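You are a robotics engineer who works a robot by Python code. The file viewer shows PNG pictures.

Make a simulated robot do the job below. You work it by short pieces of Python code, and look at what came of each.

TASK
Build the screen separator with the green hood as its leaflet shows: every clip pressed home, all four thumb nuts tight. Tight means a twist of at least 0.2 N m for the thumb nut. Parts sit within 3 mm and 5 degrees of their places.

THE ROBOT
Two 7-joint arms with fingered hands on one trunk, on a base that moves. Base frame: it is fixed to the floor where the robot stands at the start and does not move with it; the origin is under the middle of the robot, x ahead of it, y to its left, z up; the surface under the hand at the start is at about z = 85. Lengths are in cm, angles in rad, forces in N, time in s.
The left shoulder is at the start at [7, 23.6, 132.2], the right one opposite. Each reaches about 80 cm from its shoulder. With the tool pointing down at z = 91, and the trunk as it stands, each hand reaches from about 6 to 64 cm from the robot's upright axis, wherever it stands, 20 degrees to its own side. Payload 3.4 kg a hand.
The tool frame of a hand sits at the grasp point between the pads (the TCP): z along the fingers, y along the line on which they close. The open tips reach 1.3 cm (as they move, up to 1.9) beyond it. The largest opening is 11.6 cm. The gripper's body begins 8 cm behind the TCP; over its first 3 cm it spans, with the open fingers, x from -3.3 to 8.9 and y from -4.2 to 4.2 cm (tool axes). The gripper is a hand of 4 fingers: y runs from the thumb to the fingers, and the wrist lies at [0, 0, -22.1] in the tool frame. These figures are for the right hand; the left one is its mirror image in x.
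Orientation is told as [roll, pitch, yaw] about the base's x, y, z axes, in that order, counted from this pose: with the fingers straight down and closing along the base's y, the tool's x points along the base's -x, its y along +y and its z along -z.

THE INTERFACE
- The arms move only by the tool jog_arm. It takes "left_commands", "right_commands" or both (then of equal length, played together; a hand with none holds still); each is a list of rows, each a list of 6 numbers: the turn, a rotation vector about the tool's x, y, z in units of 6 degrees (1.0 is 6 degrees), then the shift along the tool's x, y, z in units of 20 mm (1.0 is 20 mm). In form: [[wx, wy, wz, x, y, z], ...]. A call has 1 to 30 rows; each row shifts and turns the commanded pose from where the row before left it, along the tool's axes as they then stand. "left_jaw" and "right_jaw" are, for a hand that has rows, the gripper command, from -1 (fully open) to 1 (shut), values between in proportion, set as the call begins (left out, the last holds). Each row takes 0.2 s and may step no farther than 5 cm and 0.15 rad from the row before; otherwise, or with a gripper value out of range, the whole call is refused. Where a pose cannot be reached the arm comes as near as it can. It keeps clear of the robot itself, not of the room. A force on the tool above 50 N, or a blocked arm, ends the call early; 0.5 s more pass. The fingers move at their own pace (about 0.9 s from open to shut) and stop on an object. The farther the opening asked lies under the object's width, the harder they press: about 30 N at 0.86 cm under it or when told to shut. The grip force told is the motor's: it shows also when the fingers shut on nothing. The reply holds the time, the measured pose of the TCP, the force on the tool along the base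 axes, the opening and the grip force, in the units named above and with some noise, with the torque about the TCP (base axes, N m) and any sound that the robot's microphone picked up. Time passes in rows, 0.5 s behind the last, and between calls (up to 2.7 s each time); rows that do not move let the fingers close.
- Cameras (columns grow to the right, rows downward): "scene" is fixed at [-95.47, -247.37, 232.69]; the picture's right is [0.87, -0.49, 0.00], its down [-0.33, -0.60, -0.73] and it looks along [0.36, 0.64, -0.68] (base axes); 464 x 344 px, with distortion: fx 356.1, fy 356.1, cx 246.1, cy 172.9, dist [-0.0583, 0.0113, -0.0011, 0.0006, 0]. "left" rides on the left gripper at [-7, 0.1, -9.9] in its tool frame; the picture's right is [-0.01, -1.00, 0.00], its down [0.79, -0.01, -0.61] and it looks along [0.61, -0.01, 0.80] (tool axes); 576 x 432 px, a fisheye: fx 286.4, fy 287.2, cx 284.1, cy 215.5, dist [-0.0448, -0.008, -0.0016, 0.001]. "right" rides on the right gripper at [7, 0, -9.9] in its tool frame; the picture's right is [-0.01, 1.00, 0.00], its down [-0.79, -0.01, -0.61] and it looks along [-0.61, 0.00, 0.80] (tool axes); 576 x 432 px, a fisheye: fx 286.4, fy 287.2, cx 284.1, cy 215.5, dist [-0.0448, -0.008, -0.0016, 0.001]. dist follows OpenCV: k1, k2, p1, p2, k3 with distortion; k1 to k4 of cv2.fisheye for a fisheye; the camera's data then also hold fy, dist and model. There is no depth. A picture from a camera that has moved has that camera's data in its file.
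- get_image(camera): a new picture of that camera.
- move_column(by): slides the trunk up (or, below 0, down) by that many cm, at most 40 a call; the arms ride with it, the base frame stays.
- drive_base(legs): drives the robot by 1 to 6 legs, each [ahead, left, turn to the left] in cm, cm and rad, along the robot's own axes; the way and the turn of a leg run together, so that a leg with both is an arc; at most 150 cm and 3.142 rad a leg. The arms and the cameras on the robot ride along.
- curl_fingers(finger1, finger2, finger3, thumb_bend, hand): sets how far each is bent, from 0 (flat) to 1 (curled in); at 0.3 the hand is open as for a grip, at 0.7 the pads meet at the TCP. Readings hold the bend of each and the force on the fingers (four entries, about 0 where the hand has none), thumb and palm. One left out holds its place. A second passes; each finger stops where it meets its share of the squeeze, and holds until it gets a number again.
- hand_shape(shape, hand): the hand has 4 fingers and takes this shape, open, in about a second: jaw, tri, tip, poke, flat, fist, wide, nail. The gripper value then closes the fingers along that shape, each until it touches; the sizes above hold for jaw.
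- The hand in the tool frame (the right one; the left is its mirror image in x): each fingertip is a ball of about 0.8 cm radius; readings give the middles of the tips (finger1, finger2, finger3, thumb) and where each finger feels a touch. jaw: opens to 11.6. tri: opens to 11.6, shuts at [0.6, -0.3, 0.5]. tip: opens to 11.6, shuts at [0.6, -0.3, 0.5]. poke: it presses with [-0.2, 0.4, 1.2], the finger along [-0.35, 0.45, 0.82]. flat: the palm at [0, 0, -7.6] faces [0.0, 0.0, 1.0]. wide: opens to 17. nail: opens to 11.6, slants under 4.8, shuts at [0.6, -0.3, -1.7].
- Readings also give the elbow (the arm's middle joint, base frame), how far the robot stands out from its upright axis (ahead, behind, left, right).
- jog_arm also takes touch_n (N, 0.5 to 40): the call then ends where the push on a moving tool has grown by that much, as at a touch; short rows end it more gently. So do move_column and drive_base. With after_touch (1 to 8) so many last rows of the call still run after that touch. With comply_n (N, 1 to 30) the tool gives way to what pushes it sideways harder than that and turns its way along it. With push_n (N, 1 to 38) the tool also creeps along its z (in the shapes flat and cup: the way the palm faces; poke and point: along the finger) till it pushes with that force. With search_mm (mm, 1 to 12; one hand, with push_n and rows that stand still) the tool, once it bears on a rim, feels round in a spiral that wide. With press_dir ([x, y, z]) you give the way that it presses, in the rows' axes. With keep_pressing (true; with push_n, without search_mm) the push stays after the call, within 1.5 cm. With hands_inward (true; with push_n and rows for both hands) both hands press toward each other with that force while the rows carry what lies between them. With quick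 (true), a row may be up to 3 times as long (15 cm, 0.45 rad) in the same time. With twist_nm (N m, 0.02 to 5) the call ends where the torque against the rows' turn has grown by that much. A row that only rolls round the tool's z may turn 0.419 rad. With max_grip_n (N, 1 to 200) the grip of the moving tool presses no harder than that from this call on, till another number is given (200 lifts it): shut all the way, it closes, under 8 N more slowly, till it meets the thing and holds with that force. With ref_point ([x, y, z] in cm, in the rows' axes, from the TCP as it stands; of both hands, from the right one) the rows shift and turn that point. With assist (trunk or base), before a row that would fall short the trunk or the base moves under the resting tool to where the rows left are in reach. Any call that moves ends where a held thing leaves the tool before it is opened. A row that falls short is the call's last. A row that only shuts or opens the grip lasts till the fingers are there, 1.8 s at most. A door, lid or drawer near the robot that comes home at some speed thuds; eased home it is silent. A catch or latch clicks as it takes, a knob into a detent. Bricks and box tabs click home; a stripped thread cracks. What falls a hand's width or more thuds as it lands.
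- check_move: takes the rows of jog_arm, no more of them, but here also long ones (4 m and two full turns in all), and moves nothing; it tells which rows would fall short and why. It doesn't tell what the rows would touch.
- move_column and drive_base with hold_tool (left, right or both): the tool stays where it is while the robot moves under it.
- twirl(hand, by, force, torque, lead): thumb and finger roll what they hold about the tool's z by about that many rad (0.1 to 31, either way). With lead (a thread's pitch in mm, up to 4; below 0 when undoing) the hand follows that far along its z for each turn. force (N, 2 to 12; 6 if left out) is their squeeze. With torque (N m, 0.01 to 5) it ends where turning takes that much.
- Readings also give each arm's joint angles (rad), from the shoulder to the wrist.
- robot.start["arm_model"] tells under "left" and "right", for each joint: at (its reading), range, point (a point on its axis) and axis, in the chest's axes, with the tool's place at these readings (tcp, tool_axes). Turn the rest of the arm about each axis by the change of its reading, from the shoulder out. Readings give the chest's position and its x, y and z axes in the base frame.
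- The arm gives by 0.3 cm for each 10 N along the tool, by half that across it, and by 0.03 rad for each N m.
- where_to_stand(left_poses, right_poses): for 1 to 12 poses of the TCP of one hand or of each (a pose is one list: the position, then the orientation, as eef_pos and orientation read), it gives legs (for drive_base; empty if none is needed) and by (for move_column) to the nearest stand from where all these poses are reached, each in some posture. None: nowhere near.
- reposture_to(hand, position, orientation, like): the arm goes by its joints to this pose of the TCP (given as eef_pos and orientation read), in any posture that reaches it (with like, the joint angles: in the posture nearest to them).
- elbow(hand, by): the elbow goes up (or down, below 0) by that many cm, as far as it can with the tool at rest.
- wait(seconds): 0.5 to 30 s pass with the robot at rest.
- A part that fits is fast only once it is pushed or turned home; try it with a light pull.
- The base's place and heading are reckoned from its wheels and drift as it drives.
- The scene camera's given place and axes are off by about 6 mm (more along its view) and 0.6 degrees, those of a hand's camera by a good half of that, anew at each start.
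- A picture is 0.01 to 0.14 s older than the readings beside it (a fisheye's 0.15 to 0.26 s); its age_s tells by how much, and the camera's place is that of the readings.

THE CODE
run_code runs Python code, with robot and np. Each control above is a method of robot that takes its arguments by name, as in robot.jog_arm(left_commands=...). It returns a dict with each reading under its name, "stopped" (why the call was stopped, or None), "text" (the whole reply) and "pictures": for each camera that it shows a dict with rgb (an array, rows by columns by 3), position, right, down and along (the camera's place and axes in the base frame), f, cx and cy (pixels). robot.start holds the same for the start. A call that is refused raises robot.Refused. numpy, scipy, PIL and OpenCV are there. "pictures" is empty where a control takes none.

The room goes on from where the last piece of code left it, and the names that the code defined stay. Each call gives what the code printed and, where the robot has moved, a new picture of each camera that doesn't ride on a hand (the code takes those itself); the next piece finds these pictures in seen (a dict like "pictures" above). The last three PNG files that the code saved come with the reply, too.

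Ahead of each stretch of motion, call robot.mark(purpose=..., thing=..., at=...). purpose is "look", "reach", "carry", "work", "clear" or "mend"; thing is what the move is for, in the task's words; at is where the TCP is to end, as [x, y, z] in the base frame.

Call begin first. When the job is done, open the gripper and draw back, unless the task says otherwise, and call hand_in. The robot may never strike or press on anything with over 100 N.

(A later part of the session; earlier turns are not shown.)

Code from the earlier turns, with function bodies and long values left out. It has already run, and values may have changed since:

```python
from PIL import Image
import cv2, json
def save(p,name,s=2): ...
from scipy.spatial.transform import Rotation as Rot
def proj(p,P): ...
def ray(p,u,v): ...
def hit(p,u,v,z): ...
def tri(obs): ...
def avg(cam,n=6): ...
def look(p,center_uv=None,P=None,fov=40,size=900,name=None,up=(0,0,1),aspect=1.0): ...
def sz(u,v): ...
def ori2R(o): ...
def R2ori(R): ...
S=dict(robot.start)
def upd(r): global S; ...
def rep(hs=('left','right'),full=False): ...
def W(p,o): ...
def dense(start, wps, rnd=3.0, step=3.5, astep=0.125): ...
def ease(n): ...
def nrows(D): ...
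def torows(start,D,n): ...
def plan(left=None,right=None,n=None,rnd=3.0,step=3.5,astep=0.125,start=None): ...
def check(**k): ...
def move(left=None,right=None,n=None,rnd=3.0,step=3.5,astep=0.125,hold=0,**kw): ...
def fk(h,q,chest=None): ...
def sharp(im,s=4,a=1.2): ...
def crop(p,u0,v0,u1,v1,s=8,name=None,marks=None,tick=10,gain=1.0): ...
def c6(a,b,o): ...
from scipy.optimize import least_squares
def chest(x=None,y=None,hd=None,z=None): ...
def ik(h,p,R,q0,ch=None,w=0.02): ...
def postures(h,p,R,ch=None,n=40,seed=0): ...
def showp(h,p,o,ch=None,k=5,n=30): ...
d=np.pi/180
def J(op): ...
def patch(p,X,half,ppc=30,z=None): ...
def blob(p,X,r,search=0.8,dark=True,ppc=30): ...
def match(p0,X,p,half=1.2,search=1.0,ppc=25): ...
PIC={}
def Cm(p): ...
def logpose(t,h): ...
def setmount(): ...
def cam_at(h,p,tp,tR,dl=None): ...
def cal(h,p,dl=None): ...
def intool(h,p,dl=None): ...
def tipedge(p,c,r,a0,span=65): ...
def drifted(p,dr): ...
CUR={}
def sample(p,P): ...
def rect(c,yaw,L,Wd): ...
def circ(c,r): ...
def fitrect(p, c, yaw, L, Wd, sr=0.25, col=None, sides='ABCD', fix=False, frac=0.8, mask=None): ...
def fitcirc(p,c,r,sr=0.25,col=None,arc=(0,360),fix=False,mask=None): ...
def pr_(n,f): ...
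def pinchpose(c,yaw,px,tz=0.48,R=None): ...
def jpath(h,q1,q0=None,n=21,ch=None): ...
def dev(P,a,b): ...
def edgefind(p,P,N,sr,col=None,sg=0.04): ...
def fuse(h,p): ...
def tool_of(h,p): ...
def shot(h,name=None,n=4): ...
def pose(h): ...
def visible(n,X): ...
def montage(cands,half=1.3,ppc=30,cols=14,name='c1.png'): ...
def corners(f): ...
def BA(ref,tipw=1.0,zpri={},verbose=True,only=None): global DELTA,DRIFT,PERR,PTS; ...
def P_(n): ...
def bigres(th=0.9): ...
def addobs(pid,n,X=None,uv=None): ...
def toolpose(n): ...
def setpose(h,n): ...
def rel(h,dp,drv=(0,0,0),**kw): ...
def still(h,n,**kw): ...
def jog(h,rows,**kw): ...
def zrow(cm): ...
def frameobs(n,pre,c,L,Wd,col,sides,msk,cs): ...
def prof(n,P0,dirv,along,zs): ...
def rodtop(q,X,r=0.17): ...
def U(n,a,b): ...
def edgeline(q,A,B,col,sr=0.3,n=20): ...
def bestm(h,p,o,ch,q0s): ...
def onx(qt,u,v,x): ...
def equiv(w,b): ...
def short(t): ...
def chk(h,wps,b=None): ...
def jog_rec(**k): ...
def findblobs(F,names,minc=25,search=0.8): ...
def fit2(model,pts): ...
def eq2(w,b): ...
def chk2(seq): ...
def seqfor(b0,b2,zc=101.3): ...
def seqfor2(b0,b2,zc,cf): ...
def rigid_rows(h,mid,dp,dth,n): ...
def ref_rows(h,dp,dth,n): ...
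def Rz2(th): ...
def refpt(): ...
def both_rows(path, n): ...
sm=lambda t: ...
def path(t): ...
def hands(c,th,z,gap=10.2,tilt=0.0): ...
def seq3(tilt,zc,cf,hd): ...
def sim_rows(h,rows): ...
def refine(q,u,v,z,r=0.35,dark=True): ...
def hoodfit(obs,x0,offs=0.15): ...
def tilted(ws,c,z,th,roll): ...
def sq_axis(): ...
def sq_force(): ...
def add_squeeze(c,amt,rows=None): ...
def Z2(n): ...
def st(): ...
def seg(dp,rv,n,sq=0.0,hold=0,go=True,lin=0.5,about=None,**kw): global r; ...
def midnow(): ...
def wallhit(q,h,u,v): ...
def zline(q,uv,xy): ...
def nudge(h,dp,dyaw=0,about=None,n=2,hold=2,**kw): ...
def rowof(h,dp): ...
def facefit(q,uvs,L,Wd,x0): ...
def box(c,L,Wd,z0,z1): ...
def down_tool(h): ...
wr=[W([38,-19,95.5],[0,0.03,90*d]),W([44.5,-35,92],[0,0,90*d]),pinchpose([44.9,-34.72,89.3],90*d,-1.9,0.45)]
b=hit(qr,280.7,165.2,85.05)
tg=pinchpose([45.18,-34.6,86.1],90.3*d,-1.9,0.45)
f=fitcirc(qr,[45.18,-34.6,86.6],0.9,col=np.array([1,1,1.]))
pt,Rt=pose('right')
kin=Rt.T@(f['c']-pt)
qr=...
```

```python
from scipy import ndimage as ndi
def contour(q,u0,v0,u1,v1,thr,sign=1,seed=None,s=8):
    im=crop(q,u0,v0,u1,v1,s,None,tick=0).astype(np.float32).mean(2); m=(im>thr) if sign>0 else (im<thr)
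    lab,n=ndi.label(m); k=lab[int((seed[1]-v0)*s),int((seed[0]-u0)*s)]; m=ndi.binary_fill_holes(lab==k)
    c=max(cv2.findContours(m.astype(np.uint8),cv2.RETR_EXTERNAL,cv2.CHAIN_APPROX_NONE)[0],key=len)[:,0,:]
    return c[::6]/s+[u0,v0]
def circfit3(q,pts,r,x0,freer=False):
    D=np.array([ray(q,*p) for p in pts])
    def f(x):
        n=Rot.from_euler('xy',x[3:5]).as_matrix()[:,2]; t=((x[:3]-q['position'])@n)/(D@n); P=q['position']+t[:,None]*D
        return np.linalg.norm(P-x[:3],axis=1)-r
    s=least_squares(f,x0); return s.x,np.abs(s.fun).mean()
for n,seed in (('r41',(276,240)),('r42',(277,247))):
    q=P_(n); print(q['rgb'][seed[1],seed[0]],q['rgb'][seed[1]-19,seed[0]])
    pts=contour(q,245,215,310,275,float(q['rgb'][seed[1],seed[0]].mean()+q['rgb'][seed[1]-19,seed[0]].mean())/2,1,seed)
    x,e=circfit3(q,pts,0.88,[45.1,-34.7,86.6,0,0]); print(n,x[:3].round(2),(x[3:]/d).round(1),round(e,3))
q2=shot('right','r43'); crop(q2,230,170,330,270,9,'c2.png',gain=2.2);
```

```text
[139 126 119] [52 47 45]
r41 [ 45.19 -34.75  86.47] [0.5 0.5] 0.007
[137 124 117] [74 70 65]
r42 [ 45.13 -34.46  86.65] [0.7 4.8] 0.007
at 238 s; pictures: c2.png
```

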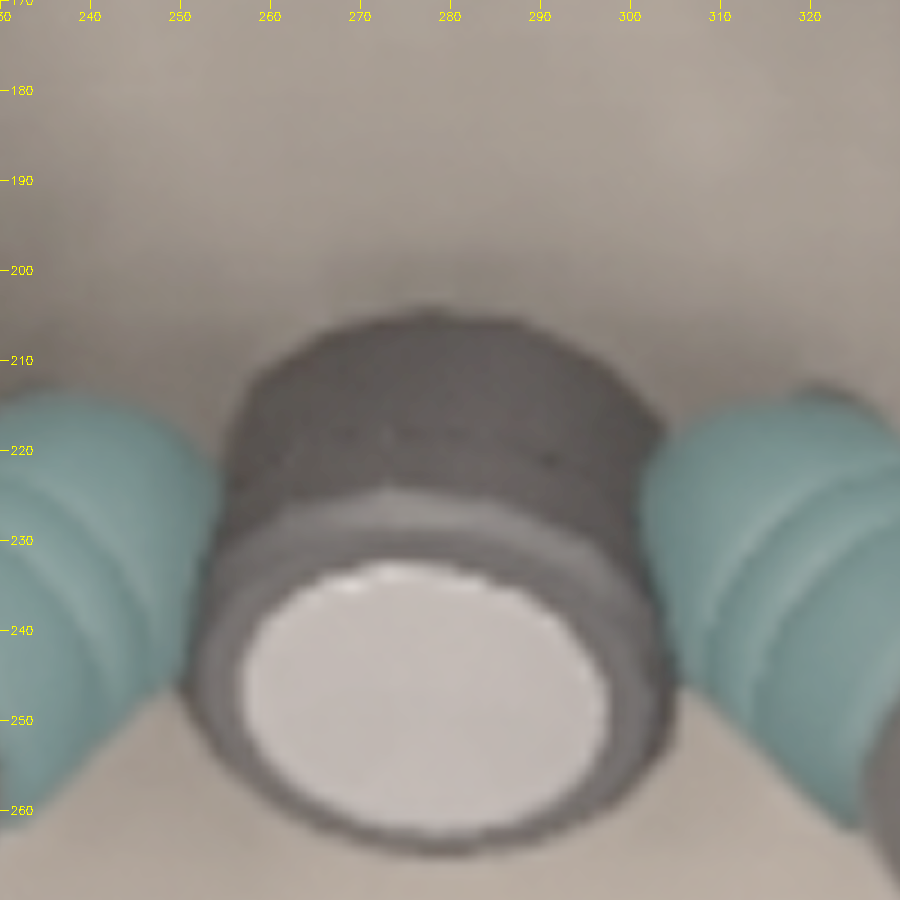

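```python
q41=P_('r41'); q42=P_('r42')
print('r41 foot',hit(q41,276.5,198.3,85.05).round(2),'cap',hit(q41,276.3,239.9,86.5).round(2),hit(q41,276.3,239.9,86.6).round(2))
print('r42 foot',hit(q42,279.5,204.5,85.15).round(2),'cap',hit(q42,277.3,247.5,86.62).round(2))
p42,R42=toolpose('r42')
nk=Rot.from_euler('xy',[0.2*d,4.3*d]).as_matrix()[:,2]; T=np.array([45.13,-34.43,86.62]); Bk=T-1.48*nk
kb=R42.T@(Bk-p42); kn=R42.T@nk; print(Bk.round(2),kb.round(2),kn.round(3))
def upright(R,n_tool):
    n=R@n_tool; ax=np.cross(n,[0,0,1.]); return Rot.from_rotvec(ax/np.linalg.norm(ax)*np.arcsin(np.linalg.norm(ax))).as_matrix()@R
Rk=upright(ori2R([0,0,90*d]),kn); print(R2ori(Rk))
# shaft from earlier pictures
for n,b,t in (('r29',(356.5,207.5),(358.8,216.5)),):
    q=P_(n); B=hit(q,*b,91.98); print(B.round(2),zline(q,t,B[:2]).round(2))
sh=np.array([28.68,-10.15,93.2])
robot.mark(purpose='carry',thing='knob',at=[float(x) for x in sh-[0,0,1.2]-Rk@kb])
wr=[W([44.8,-36,90],[0,0,90*d]),(np.array([33,-19,97.0]),Rk),(sh+[0,0,1.6]-Rk@kb,Rk)]
print(chk('right',wr))
r=move(right=wr,rnd=4,step=3.3,hold=2); rep(['right'])
qr=shot('right','r44'); save(qr,'r.png',2); crop(qr,230,150,330,270,8,'c1.png',gain=1.8); print(pose('right')[0])
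```

```text
r41 foot [ 45.17 -36.02  85.05] cap [ 45.18 -34.82  86.5 ] [ 45.17 -34.91  86.6 ]
r42 foot [ 45.01 -35.75  85.15] cap [ 45.11 -34.48  86.62]
[ 45.02 -34.42  85.14] [-2.29  0.01  1.25] [-0.002 -0.075 -0.997]
[-0.0746759  -0.00243132  1.57088715]
[28.59 -9.93 91.98] [28.62 -9.91 92.75]
OK
t 241.3 stopped: None base [4.13, -7.31, 0.06] chest z 135.78 out [33.0, 26.3, 37.2, 42.4]
right [28.51, -12.13, 95.91] [-0.072, 0.004, 1.57] F [0.3, -0.2, 0.0] M [0.0, 0.02, 0.02] open 4.22 grip 8.6 
   q [0.897, 0.576, -1.723, 2.278, -2.407, 1.587, 1.806] elb [31.99, -42.05, 120.04] ff [0.0, 8.8, 8.5, 0.1, 0.0, 0.0]
  > left_touch: [-, [2.01, 0.87, 0.4], [1.85, -0.79, 0.45], -]
  > right_touch: [-, [-2.01, 1.09, 0.25], [-2.03, -1.3, 0.45], -]
  > right joints allow a turn about the tool's z of: [1.745, -5.76]
  > stops so far: 3, the hardest at 53 N
[ 28.5397863  -12.17784975  95.9312323 ]
at 241 s; pictures: scene, r.png, c1.png
```

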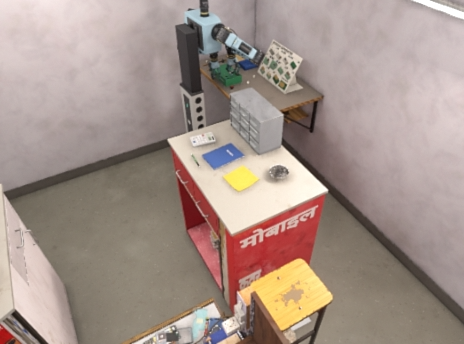

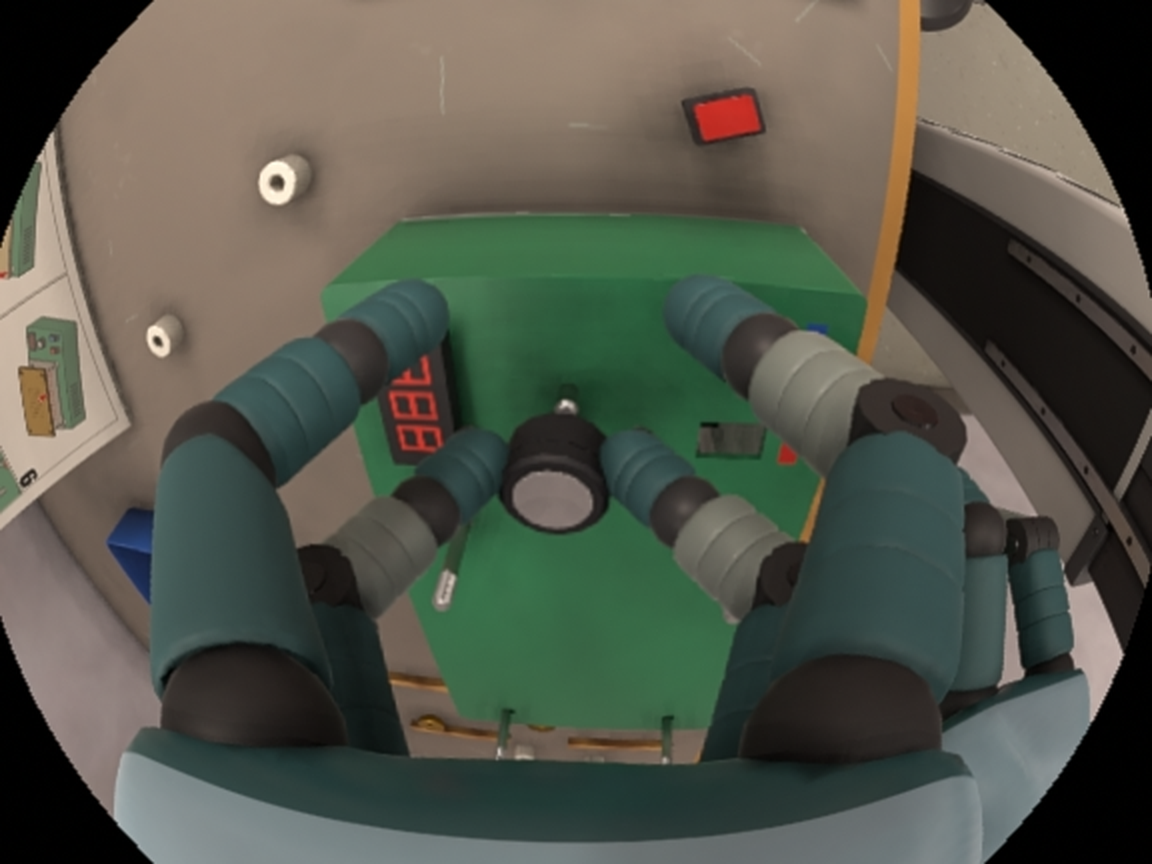

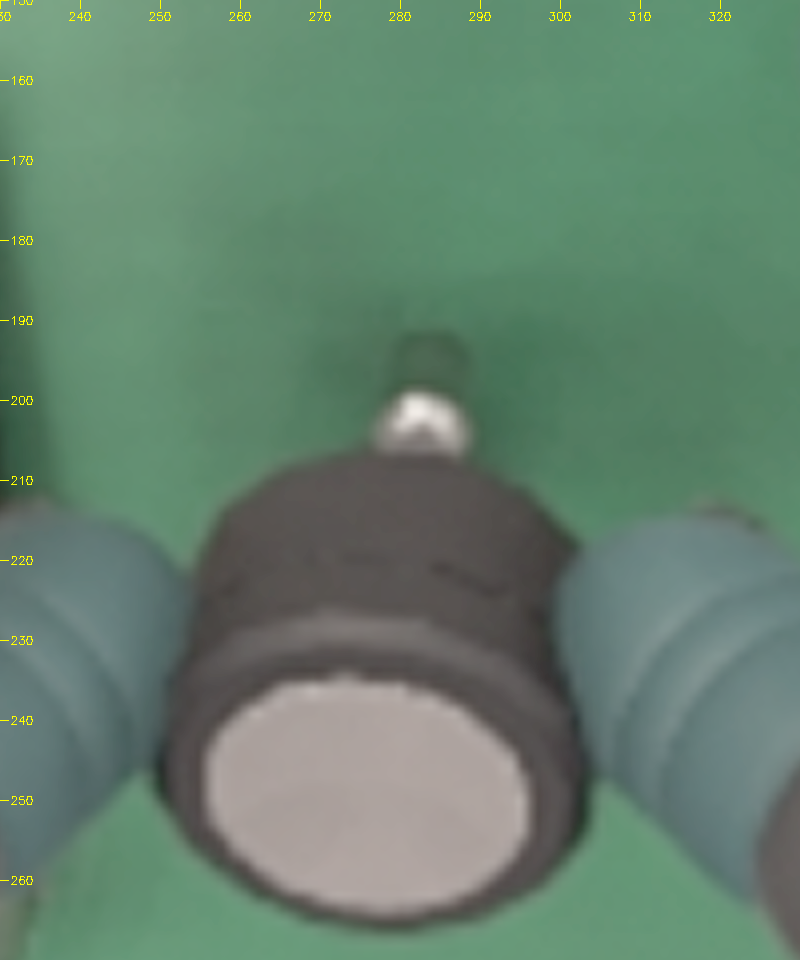

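```python
pts=contour(qr,245,215,310,275,float(qr['rgb'][249,276].mean()+qr['rgb'][228,276].mean())/2,1,(276,249))
x,e=circfit3(qr,pts,0.88,[28.6,-10,96.1,0,0]); print(x[:3].round(2),(x[3:]/d).round(1),round(e,3))
nk=Rot.from_euler('xy',x[3:5]-[0.5*d,0.5*d]).as_matrix()[:,2]
print('bottom by cap',(x[:3]-1.42*nk).round(2))
zb=x[2]-1.42
print('foot',hit(qr,279.5,206.5,zb).round(2))
sn=hit(qr,283.6,191.0,91.98); w=np.linalg.norm(hit(qr,278.7,196,91.98)-hit(qr,288.7,196,91.98)); print('shaft near',sn.round(2),w.round(2))
print('tip',zline(qr,(282.8,206),sn[:2]+[0,0.29]).round(2))
print('hood',hit(qr,323/2,292/2,91.98).round(2),hit(qr,866/2,298/2,91.98).round(2),hit(qr,283,138.8,91.98).round(2))
q2=shot('right','r45'); print(np.abs(q2['rgb'][225:268,255:300].astype(float)-qr['rgb'][225:268,255:300]).mean())
```

```text
[28.66 -9.88 96.26] [-1.4  1.4] 0.007
bottom by cap [28.64 -9.93 94.84]
foot [ 28.59 -11.22  94.84]
shaft near [ 28.64 -10.24  91.98] 0.56
tip [28.6  -9.95 92.99]
hood [ 35.44 -13.09  91.98] [ 20.6  -13.37  91.98] [ 28.63 -13.33  91.98]
1.009130060292851
at 241 s; pictures: none, as the robot has not moved
```

```python
rows=[rowof('right',[0,0,-0.5])]*3+[rowof('right',[0,0,-0.25])]*5
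r=jog('right',rows,touch_n=5); rep(['right']); print(r.get('heard'))
qr=shot('right','r46'); save(qr,'r.png',2); crop(qr,230,150,330,270,8,'c1.png',gain=1.8); print(pose('right')[0])
```

```text
t 243.0 stopped: stopped in row 6 (right hand): the force on the tool changed by as much as was asked; the commanded pose now lies on the row's line, as far along as the tool got base [4.13, -7.31, 0.06] chest z 135.77 out [32.5, 26.3, 37.2, 42.5]
right [28.5, -12.28, 94.28] [-0.073, 0.001, 1.573] F [0.1, 0.2, 1.4] M [0.03, 0.01, 0.0] open 4.22 grip 9.5 
   q [0.874, 0.578, -1.745, 2.244, -2.443, 1.55, 1.796] elb [31.63, -41.86, 119.54] ff [0.1, 9.4, 8.6, 0.1, 0.1, 0.0]
  > left_touch: [-, [1.88, 0.81, 0.43], [1.87, -0.79, 0.47], -]
  > right_touch: [-, [-2.03, 1.09, 0.36], [-2.05, -1.31, 0.39], -]
  > right joints allow a turn about the tool's z of: [1.571, -5.585]
  > stops so far: 3, the hardest at 53 N
  > stopped in row 6 (right hand): the force on the tool changed by as much as was asked; the commanded pose now lies on the row's line, as far along as the tool got
None
[ 28.49214958 -12.3002962   94.30210087]
at 243 s; pictures: scene, r.png, c1.png
```

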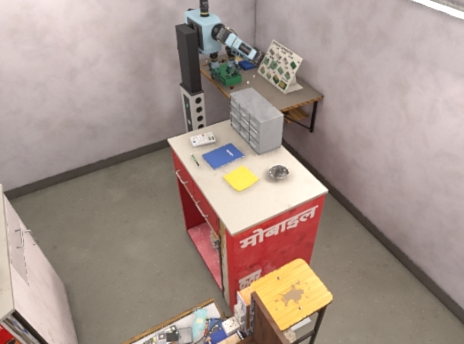

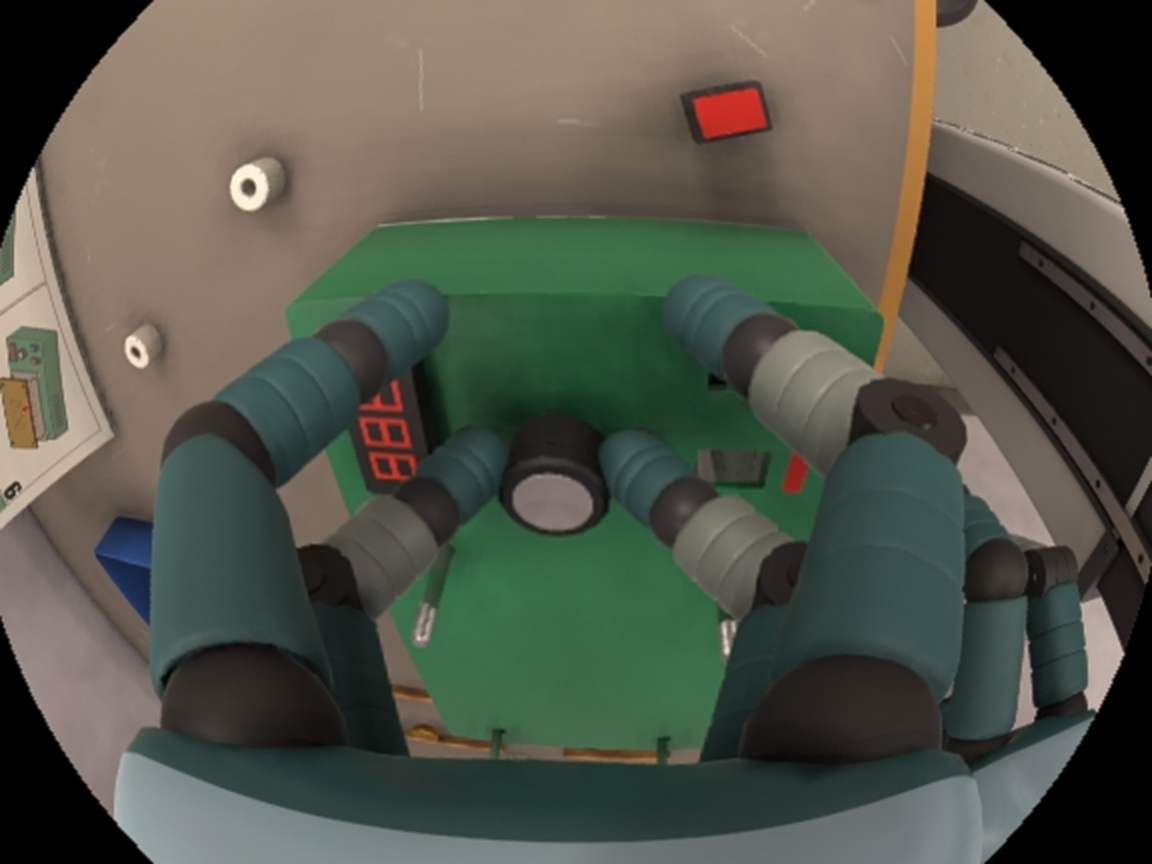

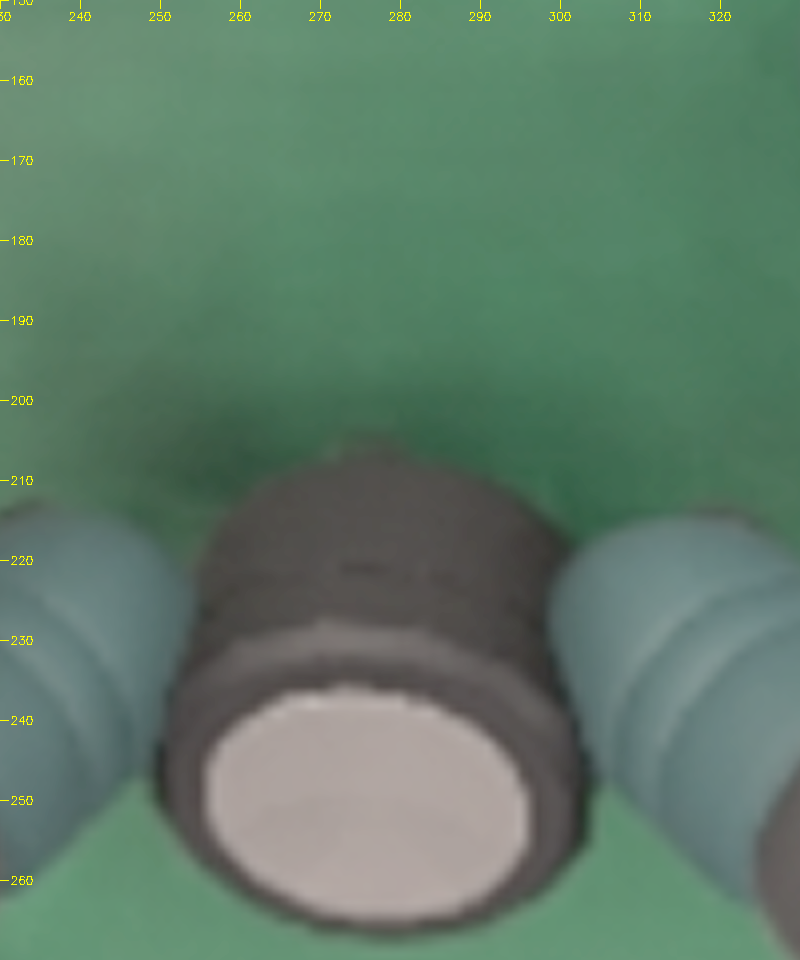

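```python
pts=contour(qr,245,215,310,275,float(qr['rgb'][250,276].mean()+qr['rgb'][229,276].mean())/2,1,(276,250))
x,e=circfit3(qr,pts,0.88,[28.6,-10,94.6,0,0]); print(x[:3].round(2),(x[3:]/d).round(1),round(e,3))
nk=Rot.from_euler('xy',x[3:5]-[0.5*d,0.5*d]).as_matrix()[:,2]
print('bottom by cap',(x[:3]-1.42*nk).round(2)); zb=x[2]-1.42
print('foot',hit(qr,279.5,207.3,zb).round(2))
print('shaft near',hit(qr,276.5,204.3,91.98).round(2))
print('hood',hit(qr,288/2,308/2,91.98).round(2),hit(qr,883/2,318/2,91.98).round(2),hit(qr,283,146.7,91.98).round(2))
q44=P_('r44')
print('red hole',[hit(q44,u/2,v/2,91.98).round(2) for u,v in ((700,422),(766,423),(697,456),(760,459))])
print('red hole',[hit(qr,u/2,v/2,91.98).round(2) for u,v in ((700,449),(770,451),(697,482),(764,486))])
crop(qr,262,195,296,220,28,'c1.png',gain=1.8);
```

```text
[ 28.6  -10.    94.71] [-1.4  1.4] 0.006
bottom by cap [ 28.58 -10.05  93.29]
foot [ 28.53 -11.35  93.29]
shaft near [ 28.81 -10.58  91.98]
hood [ 35.59 -13.51  91.98] [ 20.79 -13.68  91.98] [ 28.45 -13.72  91.98]
red hole [array([24.8 , -9.05, 91.98]), array([22.8 , -9.11, 91.98]), array([24.73, -7.78, 91.98]), array([22.71, -7.74, 91.98])]
red hole [array([24.96, -9.47, 91.98]), array([23.01, -9.48, 91.98]), array([24.88, -8.3 , 91.98]), array([22.91, -8.21, 91.98])]
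at 243 s; pictures: c1.png
```

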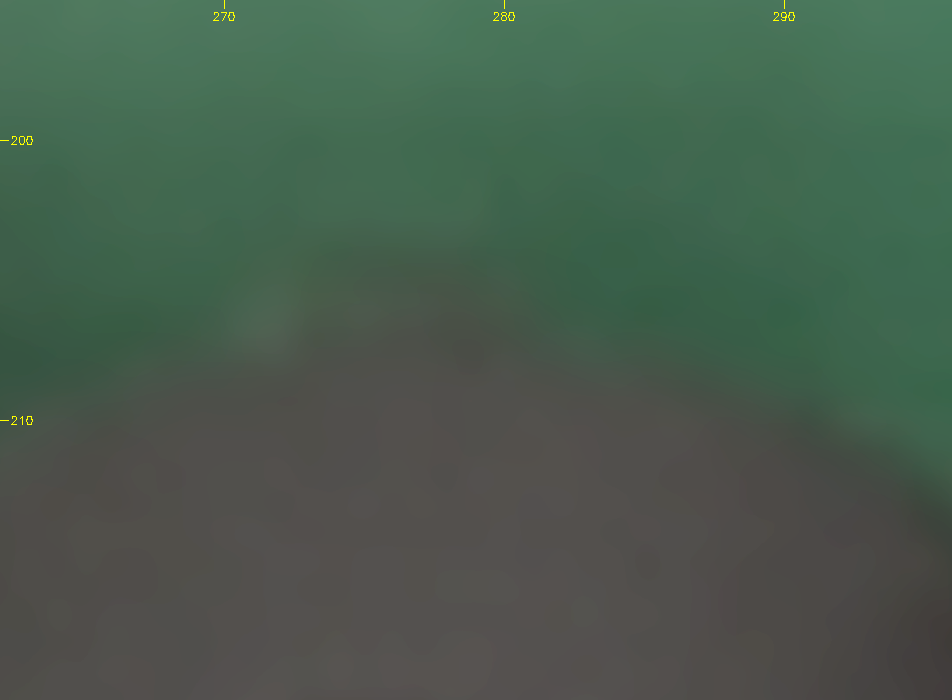

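```python
q47=shot('right','r47')
for n,uv in (('r29',(331,176)),('r38',(352,199)),('r44',(277,183)),('r45',(277,183)),('r46',(248,187)),('r47',(248,187))):
    q=P_(n); b=blob(q,hit(q,uv[0]/2,uv[1]/2,86.2),0.3,0.4); print(n,'S1',b.round(2),'tcp',toolpose(n)[0].round(2),np.round(R2ori(toolpose(n)[1]),4))
crop(q47,255,190,305,225,20,'c1.png',gain=1.8);
```

```text
r29 S1 [ 40.32 -15.67  86.2 ] tcp [ 32.68 -12.18  94.75] [-0.0027 -0.0021  1.5707]
r38 S1 [ 40.26 -15.85  86.2 ] tcp [ 32.91 -12.23  95.16] [0.0001 0.1496 1.5868]
r44 S1 [ 40.16 -15.54  86.2 ] tcp [ 28.54 -12.18  95.93] [-0.0743  0.0048  1.5704]
r45 S1 [ 40.16 -15.54  86.2 ] tcp [ 28.54 -12.18  95.93] [-0.0743  0.0048  1.5704]
r46 S1 [ 40.34 -15.93  86.2 ] tcp [ 28.49 -12.3   94.3 ] [-0.073   0.0015  1.572 ]
r47 S1 [ 40.34 -15.93  86.2 ] tcp [ 28.49 -12.3   94.3 ] [-0.073   0.0015  1.572 ]
at 243 s; pictures: c1.png
```

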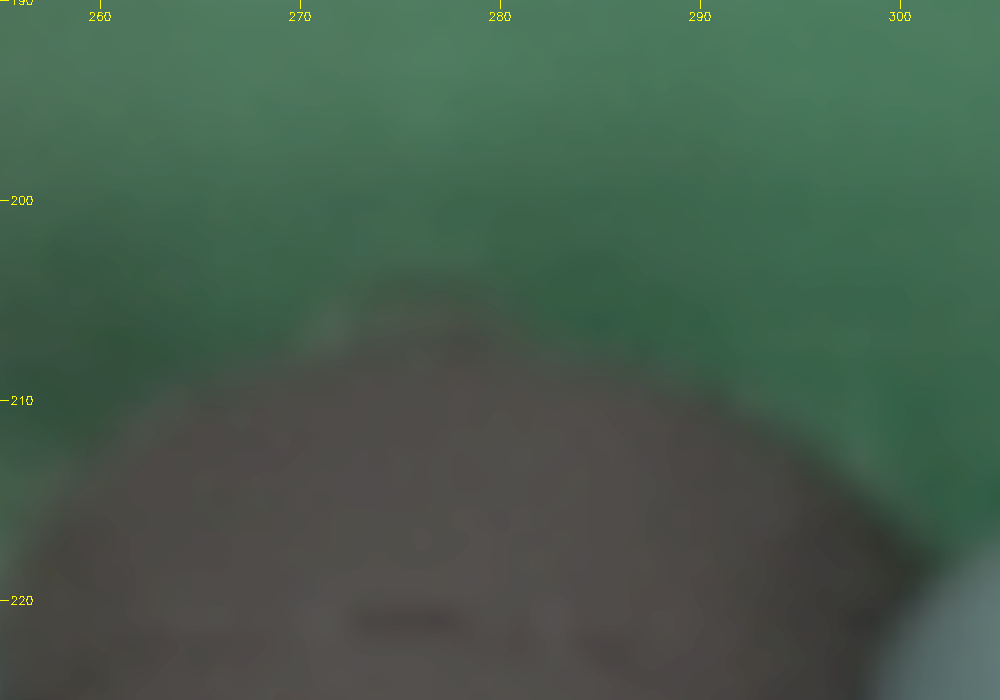

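```python
rows=[rowof('right',[0.05,-0.05,0.15]),rowof('right',[0.2,-0.2,0.0])]+[[0]*6]*3
r=jog('right',rows); qr=shot('right','r48'); print(pose('right')[0], r.get('right_mean force'))
def s1(q): return blob(q,[40.3,-15.8,86.2],0.3,0.5)
print(s1(qr).round(2))
pts=contour(qr,245,215,310,275,float(qr['rgb'][250,276].mean()+qr['rgb'][229,276].mean())/2,1,(276,250))
x,e=circfit3(qr,pts,0.88,[28.6,-10,94.6,0,0]); print(x[:3].round(2),(x[3:]/d).round(1),round(e,3))
nk=Rot.from_euler('xy',x[3:5]-[0.5*d,0.5*d]).as_matrix()[:,2]; print('bottom by cap',(x[:3]-1.45*nk).round(2))
crop(qr,235,190,395,250,7,'c1.png',gain=1.8); crop(P_('r47'),235,190,395,250,7,'c2.png',gain=1.8);
```

```text
[ 28.69982441 -12.47226153  94.35933742] [-0.14, 0.1, 0.27]
[ 40.35 -15.85  86.2 ]
[ 28.83 -10.16  94.74] [-1.3  2. ] 0.007
bottom by cap [ 28.79 -10.21  93.29]
at 244 s; pictures: scene, c1.png, c2.png
```

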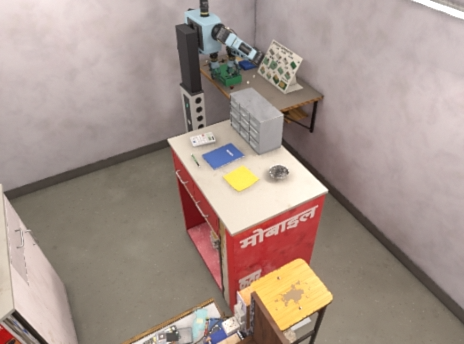

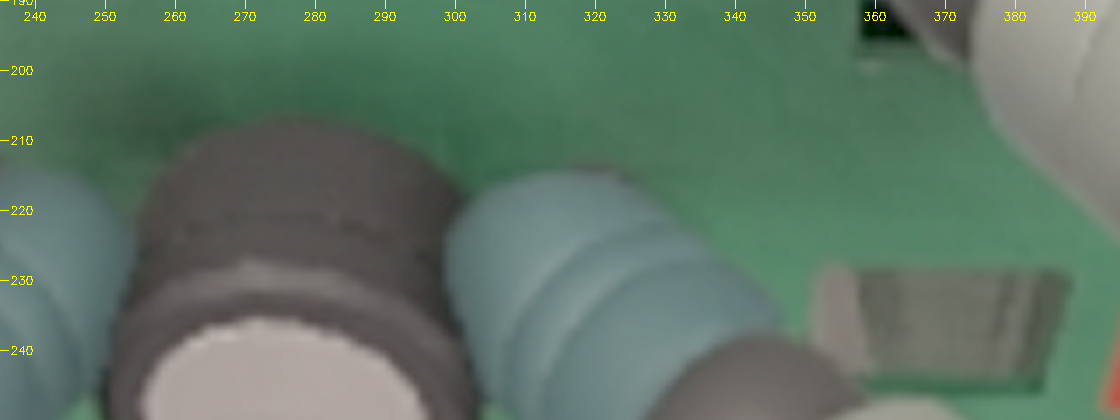

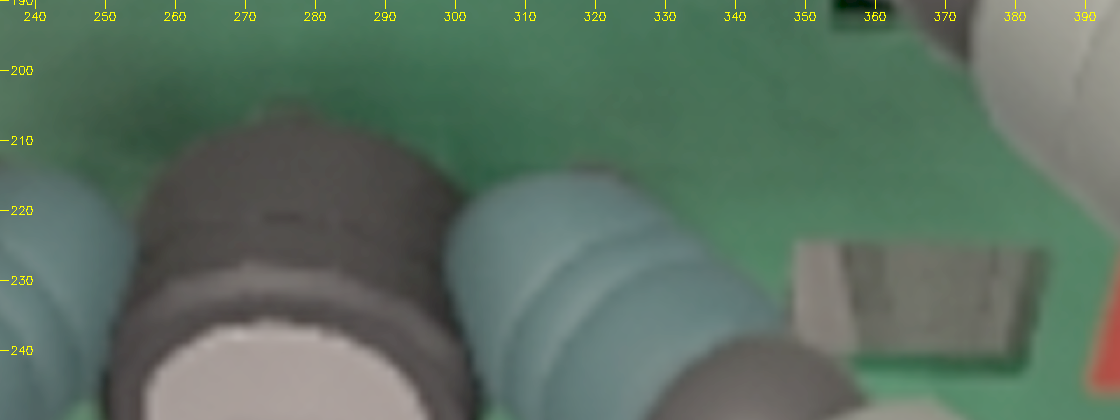

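```python
robot.mark(purpose='work',thing='knob',at=[28.7,-12.45,93.2])
r=still('right',7,push_n=7,press_dir=down_tool('right')); rep(['right']); print(r.get('right_mean force'),r.get('heard'))
qr=shot('right','r49'); crop(qr,230,170,330,280,8,'c1.png',gain=1.8); print(pose('right')[0])
pts=contour(qr,245,215,310,280,float(qr['rgb'][250,276].mean()+qr['rgb'][229,276].mean())/2,1,(276,250))
x,e=circfit3(qr,pts,0.88,[28.6,-10,94.6,0,0]); print(x[:3].round(2),(x[3:]/d).round(1),round(e,3),s1(qr).round(2))
```

```text
t 245.7 stopped: None base [4.13, -7.31, 0.06] chest z 135.79 out [32.3, 26.3, 37.2, 42.8]
right [28.66, -12.46, 94.23] [-0.075, -0.002, 1.572] F [-0.6, 0.0, 6.9] M [0.14, -0.03, 0.0] open 4.22 grip 9.6 
   q [0.874, 0.59, -1.745, 2.244, -2.447, 1.539, 1.787] elb [31.44, -42.16, 119.76] ff [0.0, 9.8, 9.2, 0.0, 0.0, 0.0]
  > left_touch: [-, [1.89, 0.84, 0.4], [1.88, -0.84, 0.5], -]
  > right_touch: [-, [-2.03, 1.16, 0.33], [-1.99, -1.44, 0.38], -]
  > right joints allow a turn about the tool's z of: [1.745, -5.585]
  > stops so far: 3, the hardest at 53 N
[0.1, -0.3, 5.53] None
[ 28.65879934 -12.39788258  94.23063106]
[ 28.78 -10.08  94.75] [-6.5  1.2] 0.009 [ 40.33 -15.85  86.2 ]
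at 246 s; pictures: scene, c1.png
```

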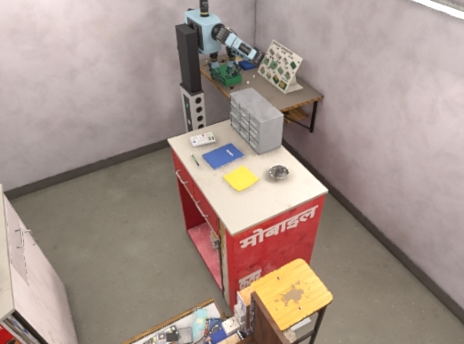

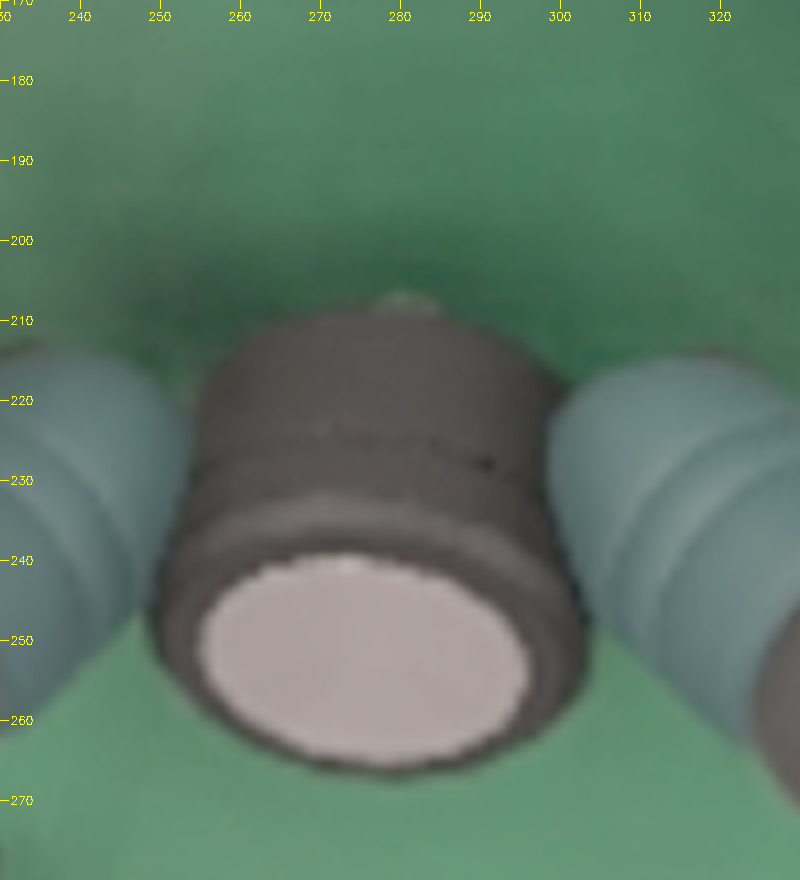

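```python
ims=[]
for n in PIC:
    q=P_(n)
    if PIC[n][1]>=5: X=np.array([44.95,-34.75,85.8])
    else: X=np.array([45.2,-36.7,85.8])
    v=X-q['position']; dist=np.linalg.norm(v); uv=proj(q,X[None])[0]; el=np.degrees(np.arcsin(-v[2]/dist))
    if 15<uv[0]<560 and 15<uv[1]<340 and dist<42 and el<50 and v@q['along']>0.3*dist: print(n,uv.round(0),round(dist),round(el),end='; '); ims.append((n,look(q,P=X,fov=np.degrees(5/dist),size=280)))
print(len(ims))
def sheet(ims,name,k=4):
    L=[]
    for n,im in ims:
        im=(255*(im/255.)**(1/1.7)).astype(np.uint8)[:278,:278].copy(); cv2.putText(im,n,(4,16),0,0.6,(255,255,0),1); L.append(im)
    while len(L)%k: L.append(np.zeros_like(L[0]))
    Image.fromarray(np.vstack([np.hstack(L[i:i+k]) for i in range(0,len(L),k)])).save(name)
sheet(ims[:16],'t1.png')
ims=[]
for n in PIC:
    if PIC[n][1]<6: continue
    q=P_(n); X=np.array([28.75,-10.2,92.6]); v=X-q['position']; dist=np.linalg.norm(v); uv=proj(q,X[None])[0]
    if n in ('r29','r30','r31','r33','r34','r36','r38','r44'): ims.append((n,look(q,P=X,fov=np.degrees(2.5/dist),size=280)))
ims.append(('r16',look(P_('r16'),center_uv=(549,86),fov=7,size=280)))
sheet(ims,'t2.png',3)
```

```text
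r8 [447. 190.] 23 44; r9 [254. 300.] 36 35; r10 [254. 300.] 36 35; r11 [246. 288.] 34 38; r12 [236. 336.] 29 28; r13 [236. 336.] 29 28; r14 [238. 321.] 30 31; r15 [244. 263.] 35 43; r17 [212. 230.] 27 44; r18 [193. 278.] 23 32; r19 [197. 250.] 24 38; r20 [191. 194.] 20 49; r41 [282. 231.] 13 49; r42 [281. 231.] 13 49; r43 [281. 231.] 13 49; 15
at 246 s; pictures: t1.png, t2.png
```

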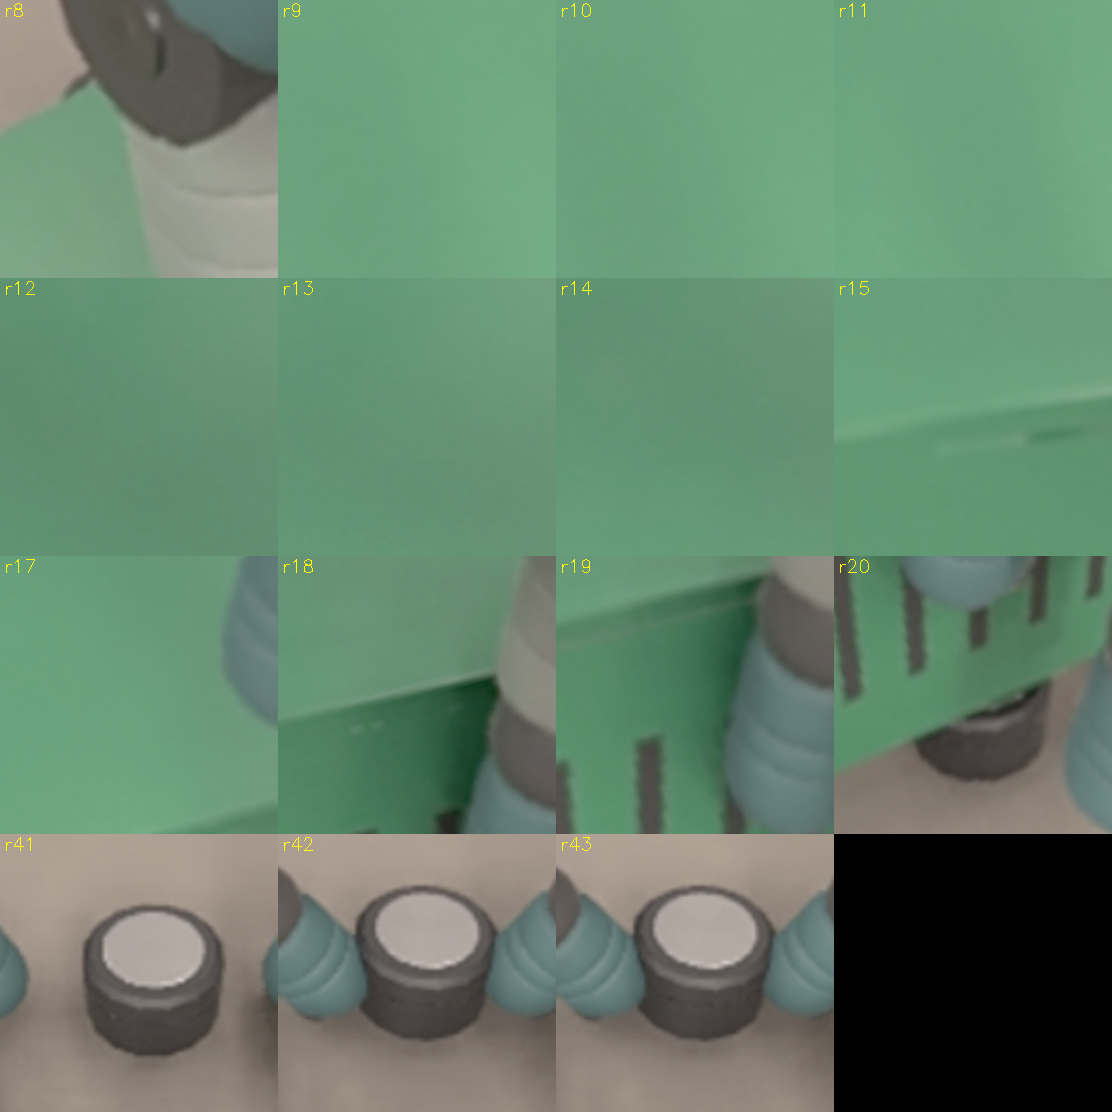

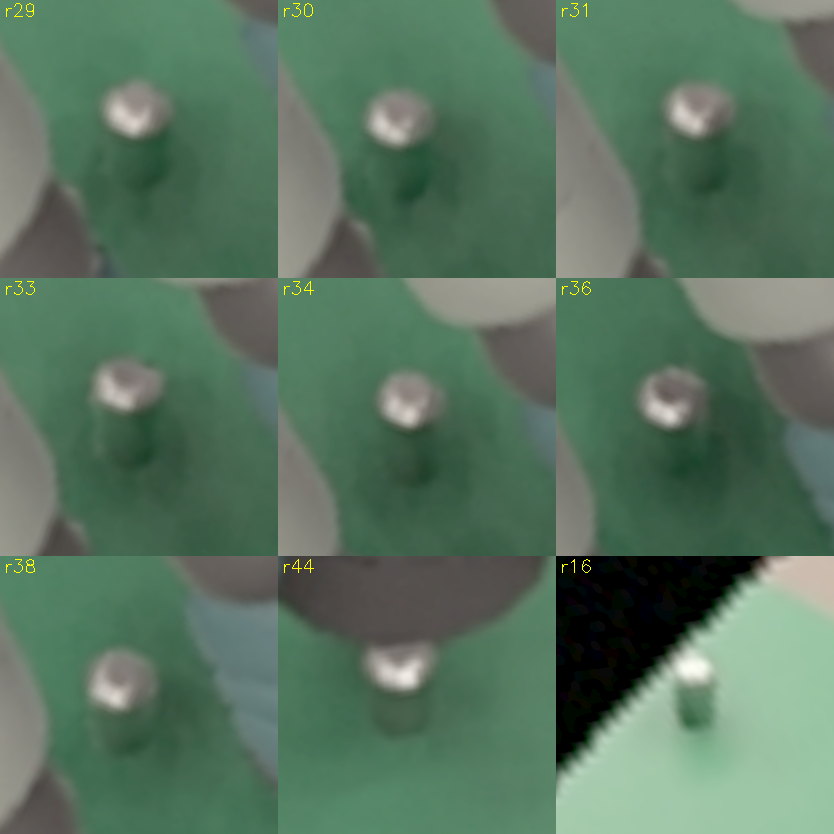

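```python
def bright_c(q,uv,rad):
    g=q['rgb'].astype(float).mean(2); u,v=uv; yy,xx=np.mgrid[:g.shape[0],:g.shape[1]]
    m=np.hypot(xx-u,yy-v)<rad; hi=np.percentile(g[m],85); lo=np.percentile(g[m],5); w=np.clip((g-lo)/(hi-lo),0,1); w=np.clip((w-0.55)/0.3,0,1)*m
    return np.array([(w*xx).sum(),(w*yy).sum()])/w.sum()
H1=np.array([35.67,-24.42,85.4]);H2=np.array([35.69,-33.23,85.4])
for n,uv,rad in (('r21',(245.5,57),13),('r23',(553,98),7),('r40',(281,198.5),19),('r41',(276.3,239.8),22)):
    q=P_(n); c=bright_c(q,uv,rad) if n in('r23','r21') else np.array(uv)
    out=[]
    for X in (H1,H2):
        p=proj(q,X[None])[0]
        try: out.append((blob(q,X,0.35,0.5)-X)[:2].round(2).tolist())
        except Exception as ex: out.append(None)
    print(n,c.round(1),[hit(q,*c,z)[:2].round(2).tolist() for z in (86.5,86.9)],'H err',out)
ims=[]
for n in ('r23','r24','r3','r2','r1','r0','r4','r7'):
    q=P_(n); X=np.array([44.95,-34.75,85.8]) if PIC[n][1]>=5 else np.array([45.2,-36.7,85.8]); dist=np.linalg.norm(X-q['position'])
    ims.append((n,look(q,P=X,fov=np.degrees(5/dist),size=280)))
sheet(ims,'t1.png')
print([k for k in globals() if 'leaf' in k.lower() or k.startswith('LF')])
crop(P_('l48'),20,310,100,390,12,'c1.png',gain=1.3);
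```

```text
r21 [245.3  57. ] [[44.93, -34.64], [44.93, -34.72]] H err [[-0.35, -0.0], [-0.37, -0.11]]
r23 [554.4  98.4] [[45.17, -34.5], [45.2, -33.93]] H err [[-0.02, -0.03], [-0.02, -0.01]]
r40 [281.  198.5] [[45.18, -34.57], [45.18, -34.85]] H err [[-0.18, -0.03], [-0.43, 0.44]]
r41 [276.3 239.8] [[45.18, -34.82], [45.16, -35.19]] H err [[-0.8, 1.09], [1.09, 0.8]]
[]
at 246 s; pictures: t1.png, c1.png
```

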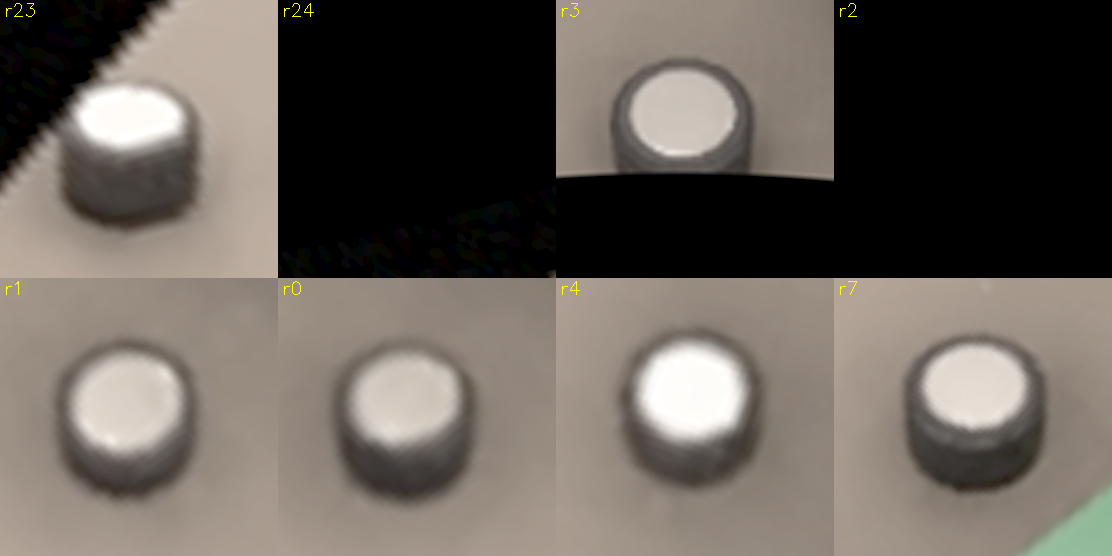

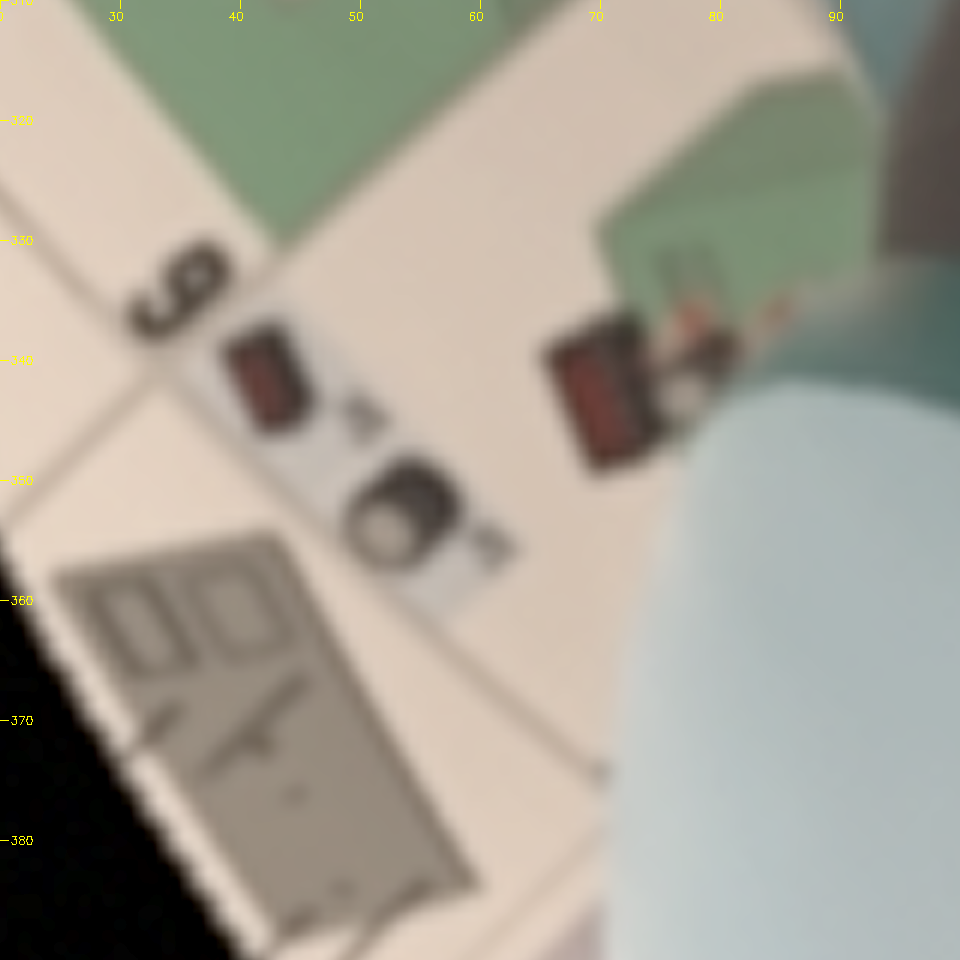

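```python
qr=P_('r49'); sn=hit(qr,280.8,206.4,91.98); print('shaft centre',(sn+[0,0.28,0]).round(2))
for ztop in (94.4,94.5,94.6,94.75):
    dr=x[:3]-qr['position']; T=qr['position']+dr*(ztop-qr['position'][2])/dr[2]; nk=Rot.from_euler('xy',x[3:5]-[0.5*d,0.5*d]).as_matrix()[:,2]
    print(ztop,'bottom',(T-1.43*nk).round(2),'cap r',round(0.88*np.linalg.norm(T-qr['position'])/np.linalg.norm(dr),3))
# cap radius by the same method where its height is known
for n,seed,z in (('r40',(281,198),86.48),('r41',(276,240),86.48),('r21',(245,57),86.48)):
    q=P_(n); pts=contour(q,seed[0]-30,seed[1]-28,seed[0]+30,seed[1]+28,float(q['rgb'][seed[1],seed[0]].mean()+50)/2,1,seed)
    xx,e=circfit3(q,pts,0.88,[45.1,-34.7,86.6,0,0]); k=(z-q['position'][2])/(xx[2]-q['position'][2]); print(n,xx[:3].round(2),'r',round(0.88*k,3))
```

```text
shaft centre [ 28.77 -10.32  91.98]
94.4 bottom [28.8  -9.9  92.98] cap r 0.915
94.5 bottom [ 28.79 -10.    93.08] cap r 0.905
94.6 bottom [ 28.78 -10.11  93.18] cap r 0.895
94.75 bottom [ 28.76 -10.26  93.33] cap r 0.88
r40 [ 45.19 -34.78  86.85] r 0.907
r41 [ 45.19 -34.74  86.47] r 0.879
r21 [ 44.9  -34.9   87.77] r 0.93
at 246 s; pictures: none, as the robot has not moved
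```

```python
pt,Rt=toolpose('r49'); o=np.array([28.79,-10.04,93.12]); Q=Rot.from_euler('x',6*d).as_matrix()
r=move(right=[(pt+[0,0,0.3],Rt),(o+Q@(pt-o)+[-0.02,-0.27,0.33],Q@Rt)],rnd=0.1,n=5,hold=3)
def knobnow(name):
    global qr
    qr=shot('right',name); pts=contour(qr,245,215,310,285,float(qr['rgb'][252,276].mean()+50)/2,1,(276,252))
    x,e=circfit3(qr,pts,0.898,[28.6,-10,94.6,0,0]); nk=Rot.from_euler('xy',x[3:5]-[0.5*d,0.5*d]).as_matrix()[:,2]
    print('tcp',pose('right')[0].round(2),'top',x[:3].round(2),(x[3:]/d).round(1),'bottom',(x[:3]-1.43*nk).round(2),'S1',s1(qr).round(2))
    crop(qr,235,185,395,275,7,'c1.png',gain=1.8)
knobnow('r50'); print(r.get('right_mean force'))
def redhole(q):
    f=fitrect(q,[23.95,-8.85,91.98],0.3*d,2.02,1.32,sr=0.35,col=np.array([1,-1.2,1.]),sides='ABD',fix=True); return f['c'].round(2),round(f['yaw']/d,1)
for n in ('r44','r47','r48','r49','r50'): print(n,redhole(P_(n)))
```

```text
tcp [ 28.81 -12.97  94.16] top [ 28.98 -10.48  94.68] [3.4 1.8] bottom [ 28.95 -10.4   93.25] S1 [ 40.37 -15.88  86.2 ]
[-0.21, 0.21, 0.0]
r44 (array([23.85, -8.45, 91.98]), np.float64(-0.7))
r47 (array([24.  , -8.85, 91.98]), np.float64(1.2))
r48 (array([24.03, -8.74, 91.98]), np.float64(-0.8))
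r49 (array([23.99, -8.76, 91.98]), np.float64(-1.1))
r50 (array([23.88, -8.81, 91.98]), np.float64(8.5))
at 247 s; pictures: scene, c1.png
```

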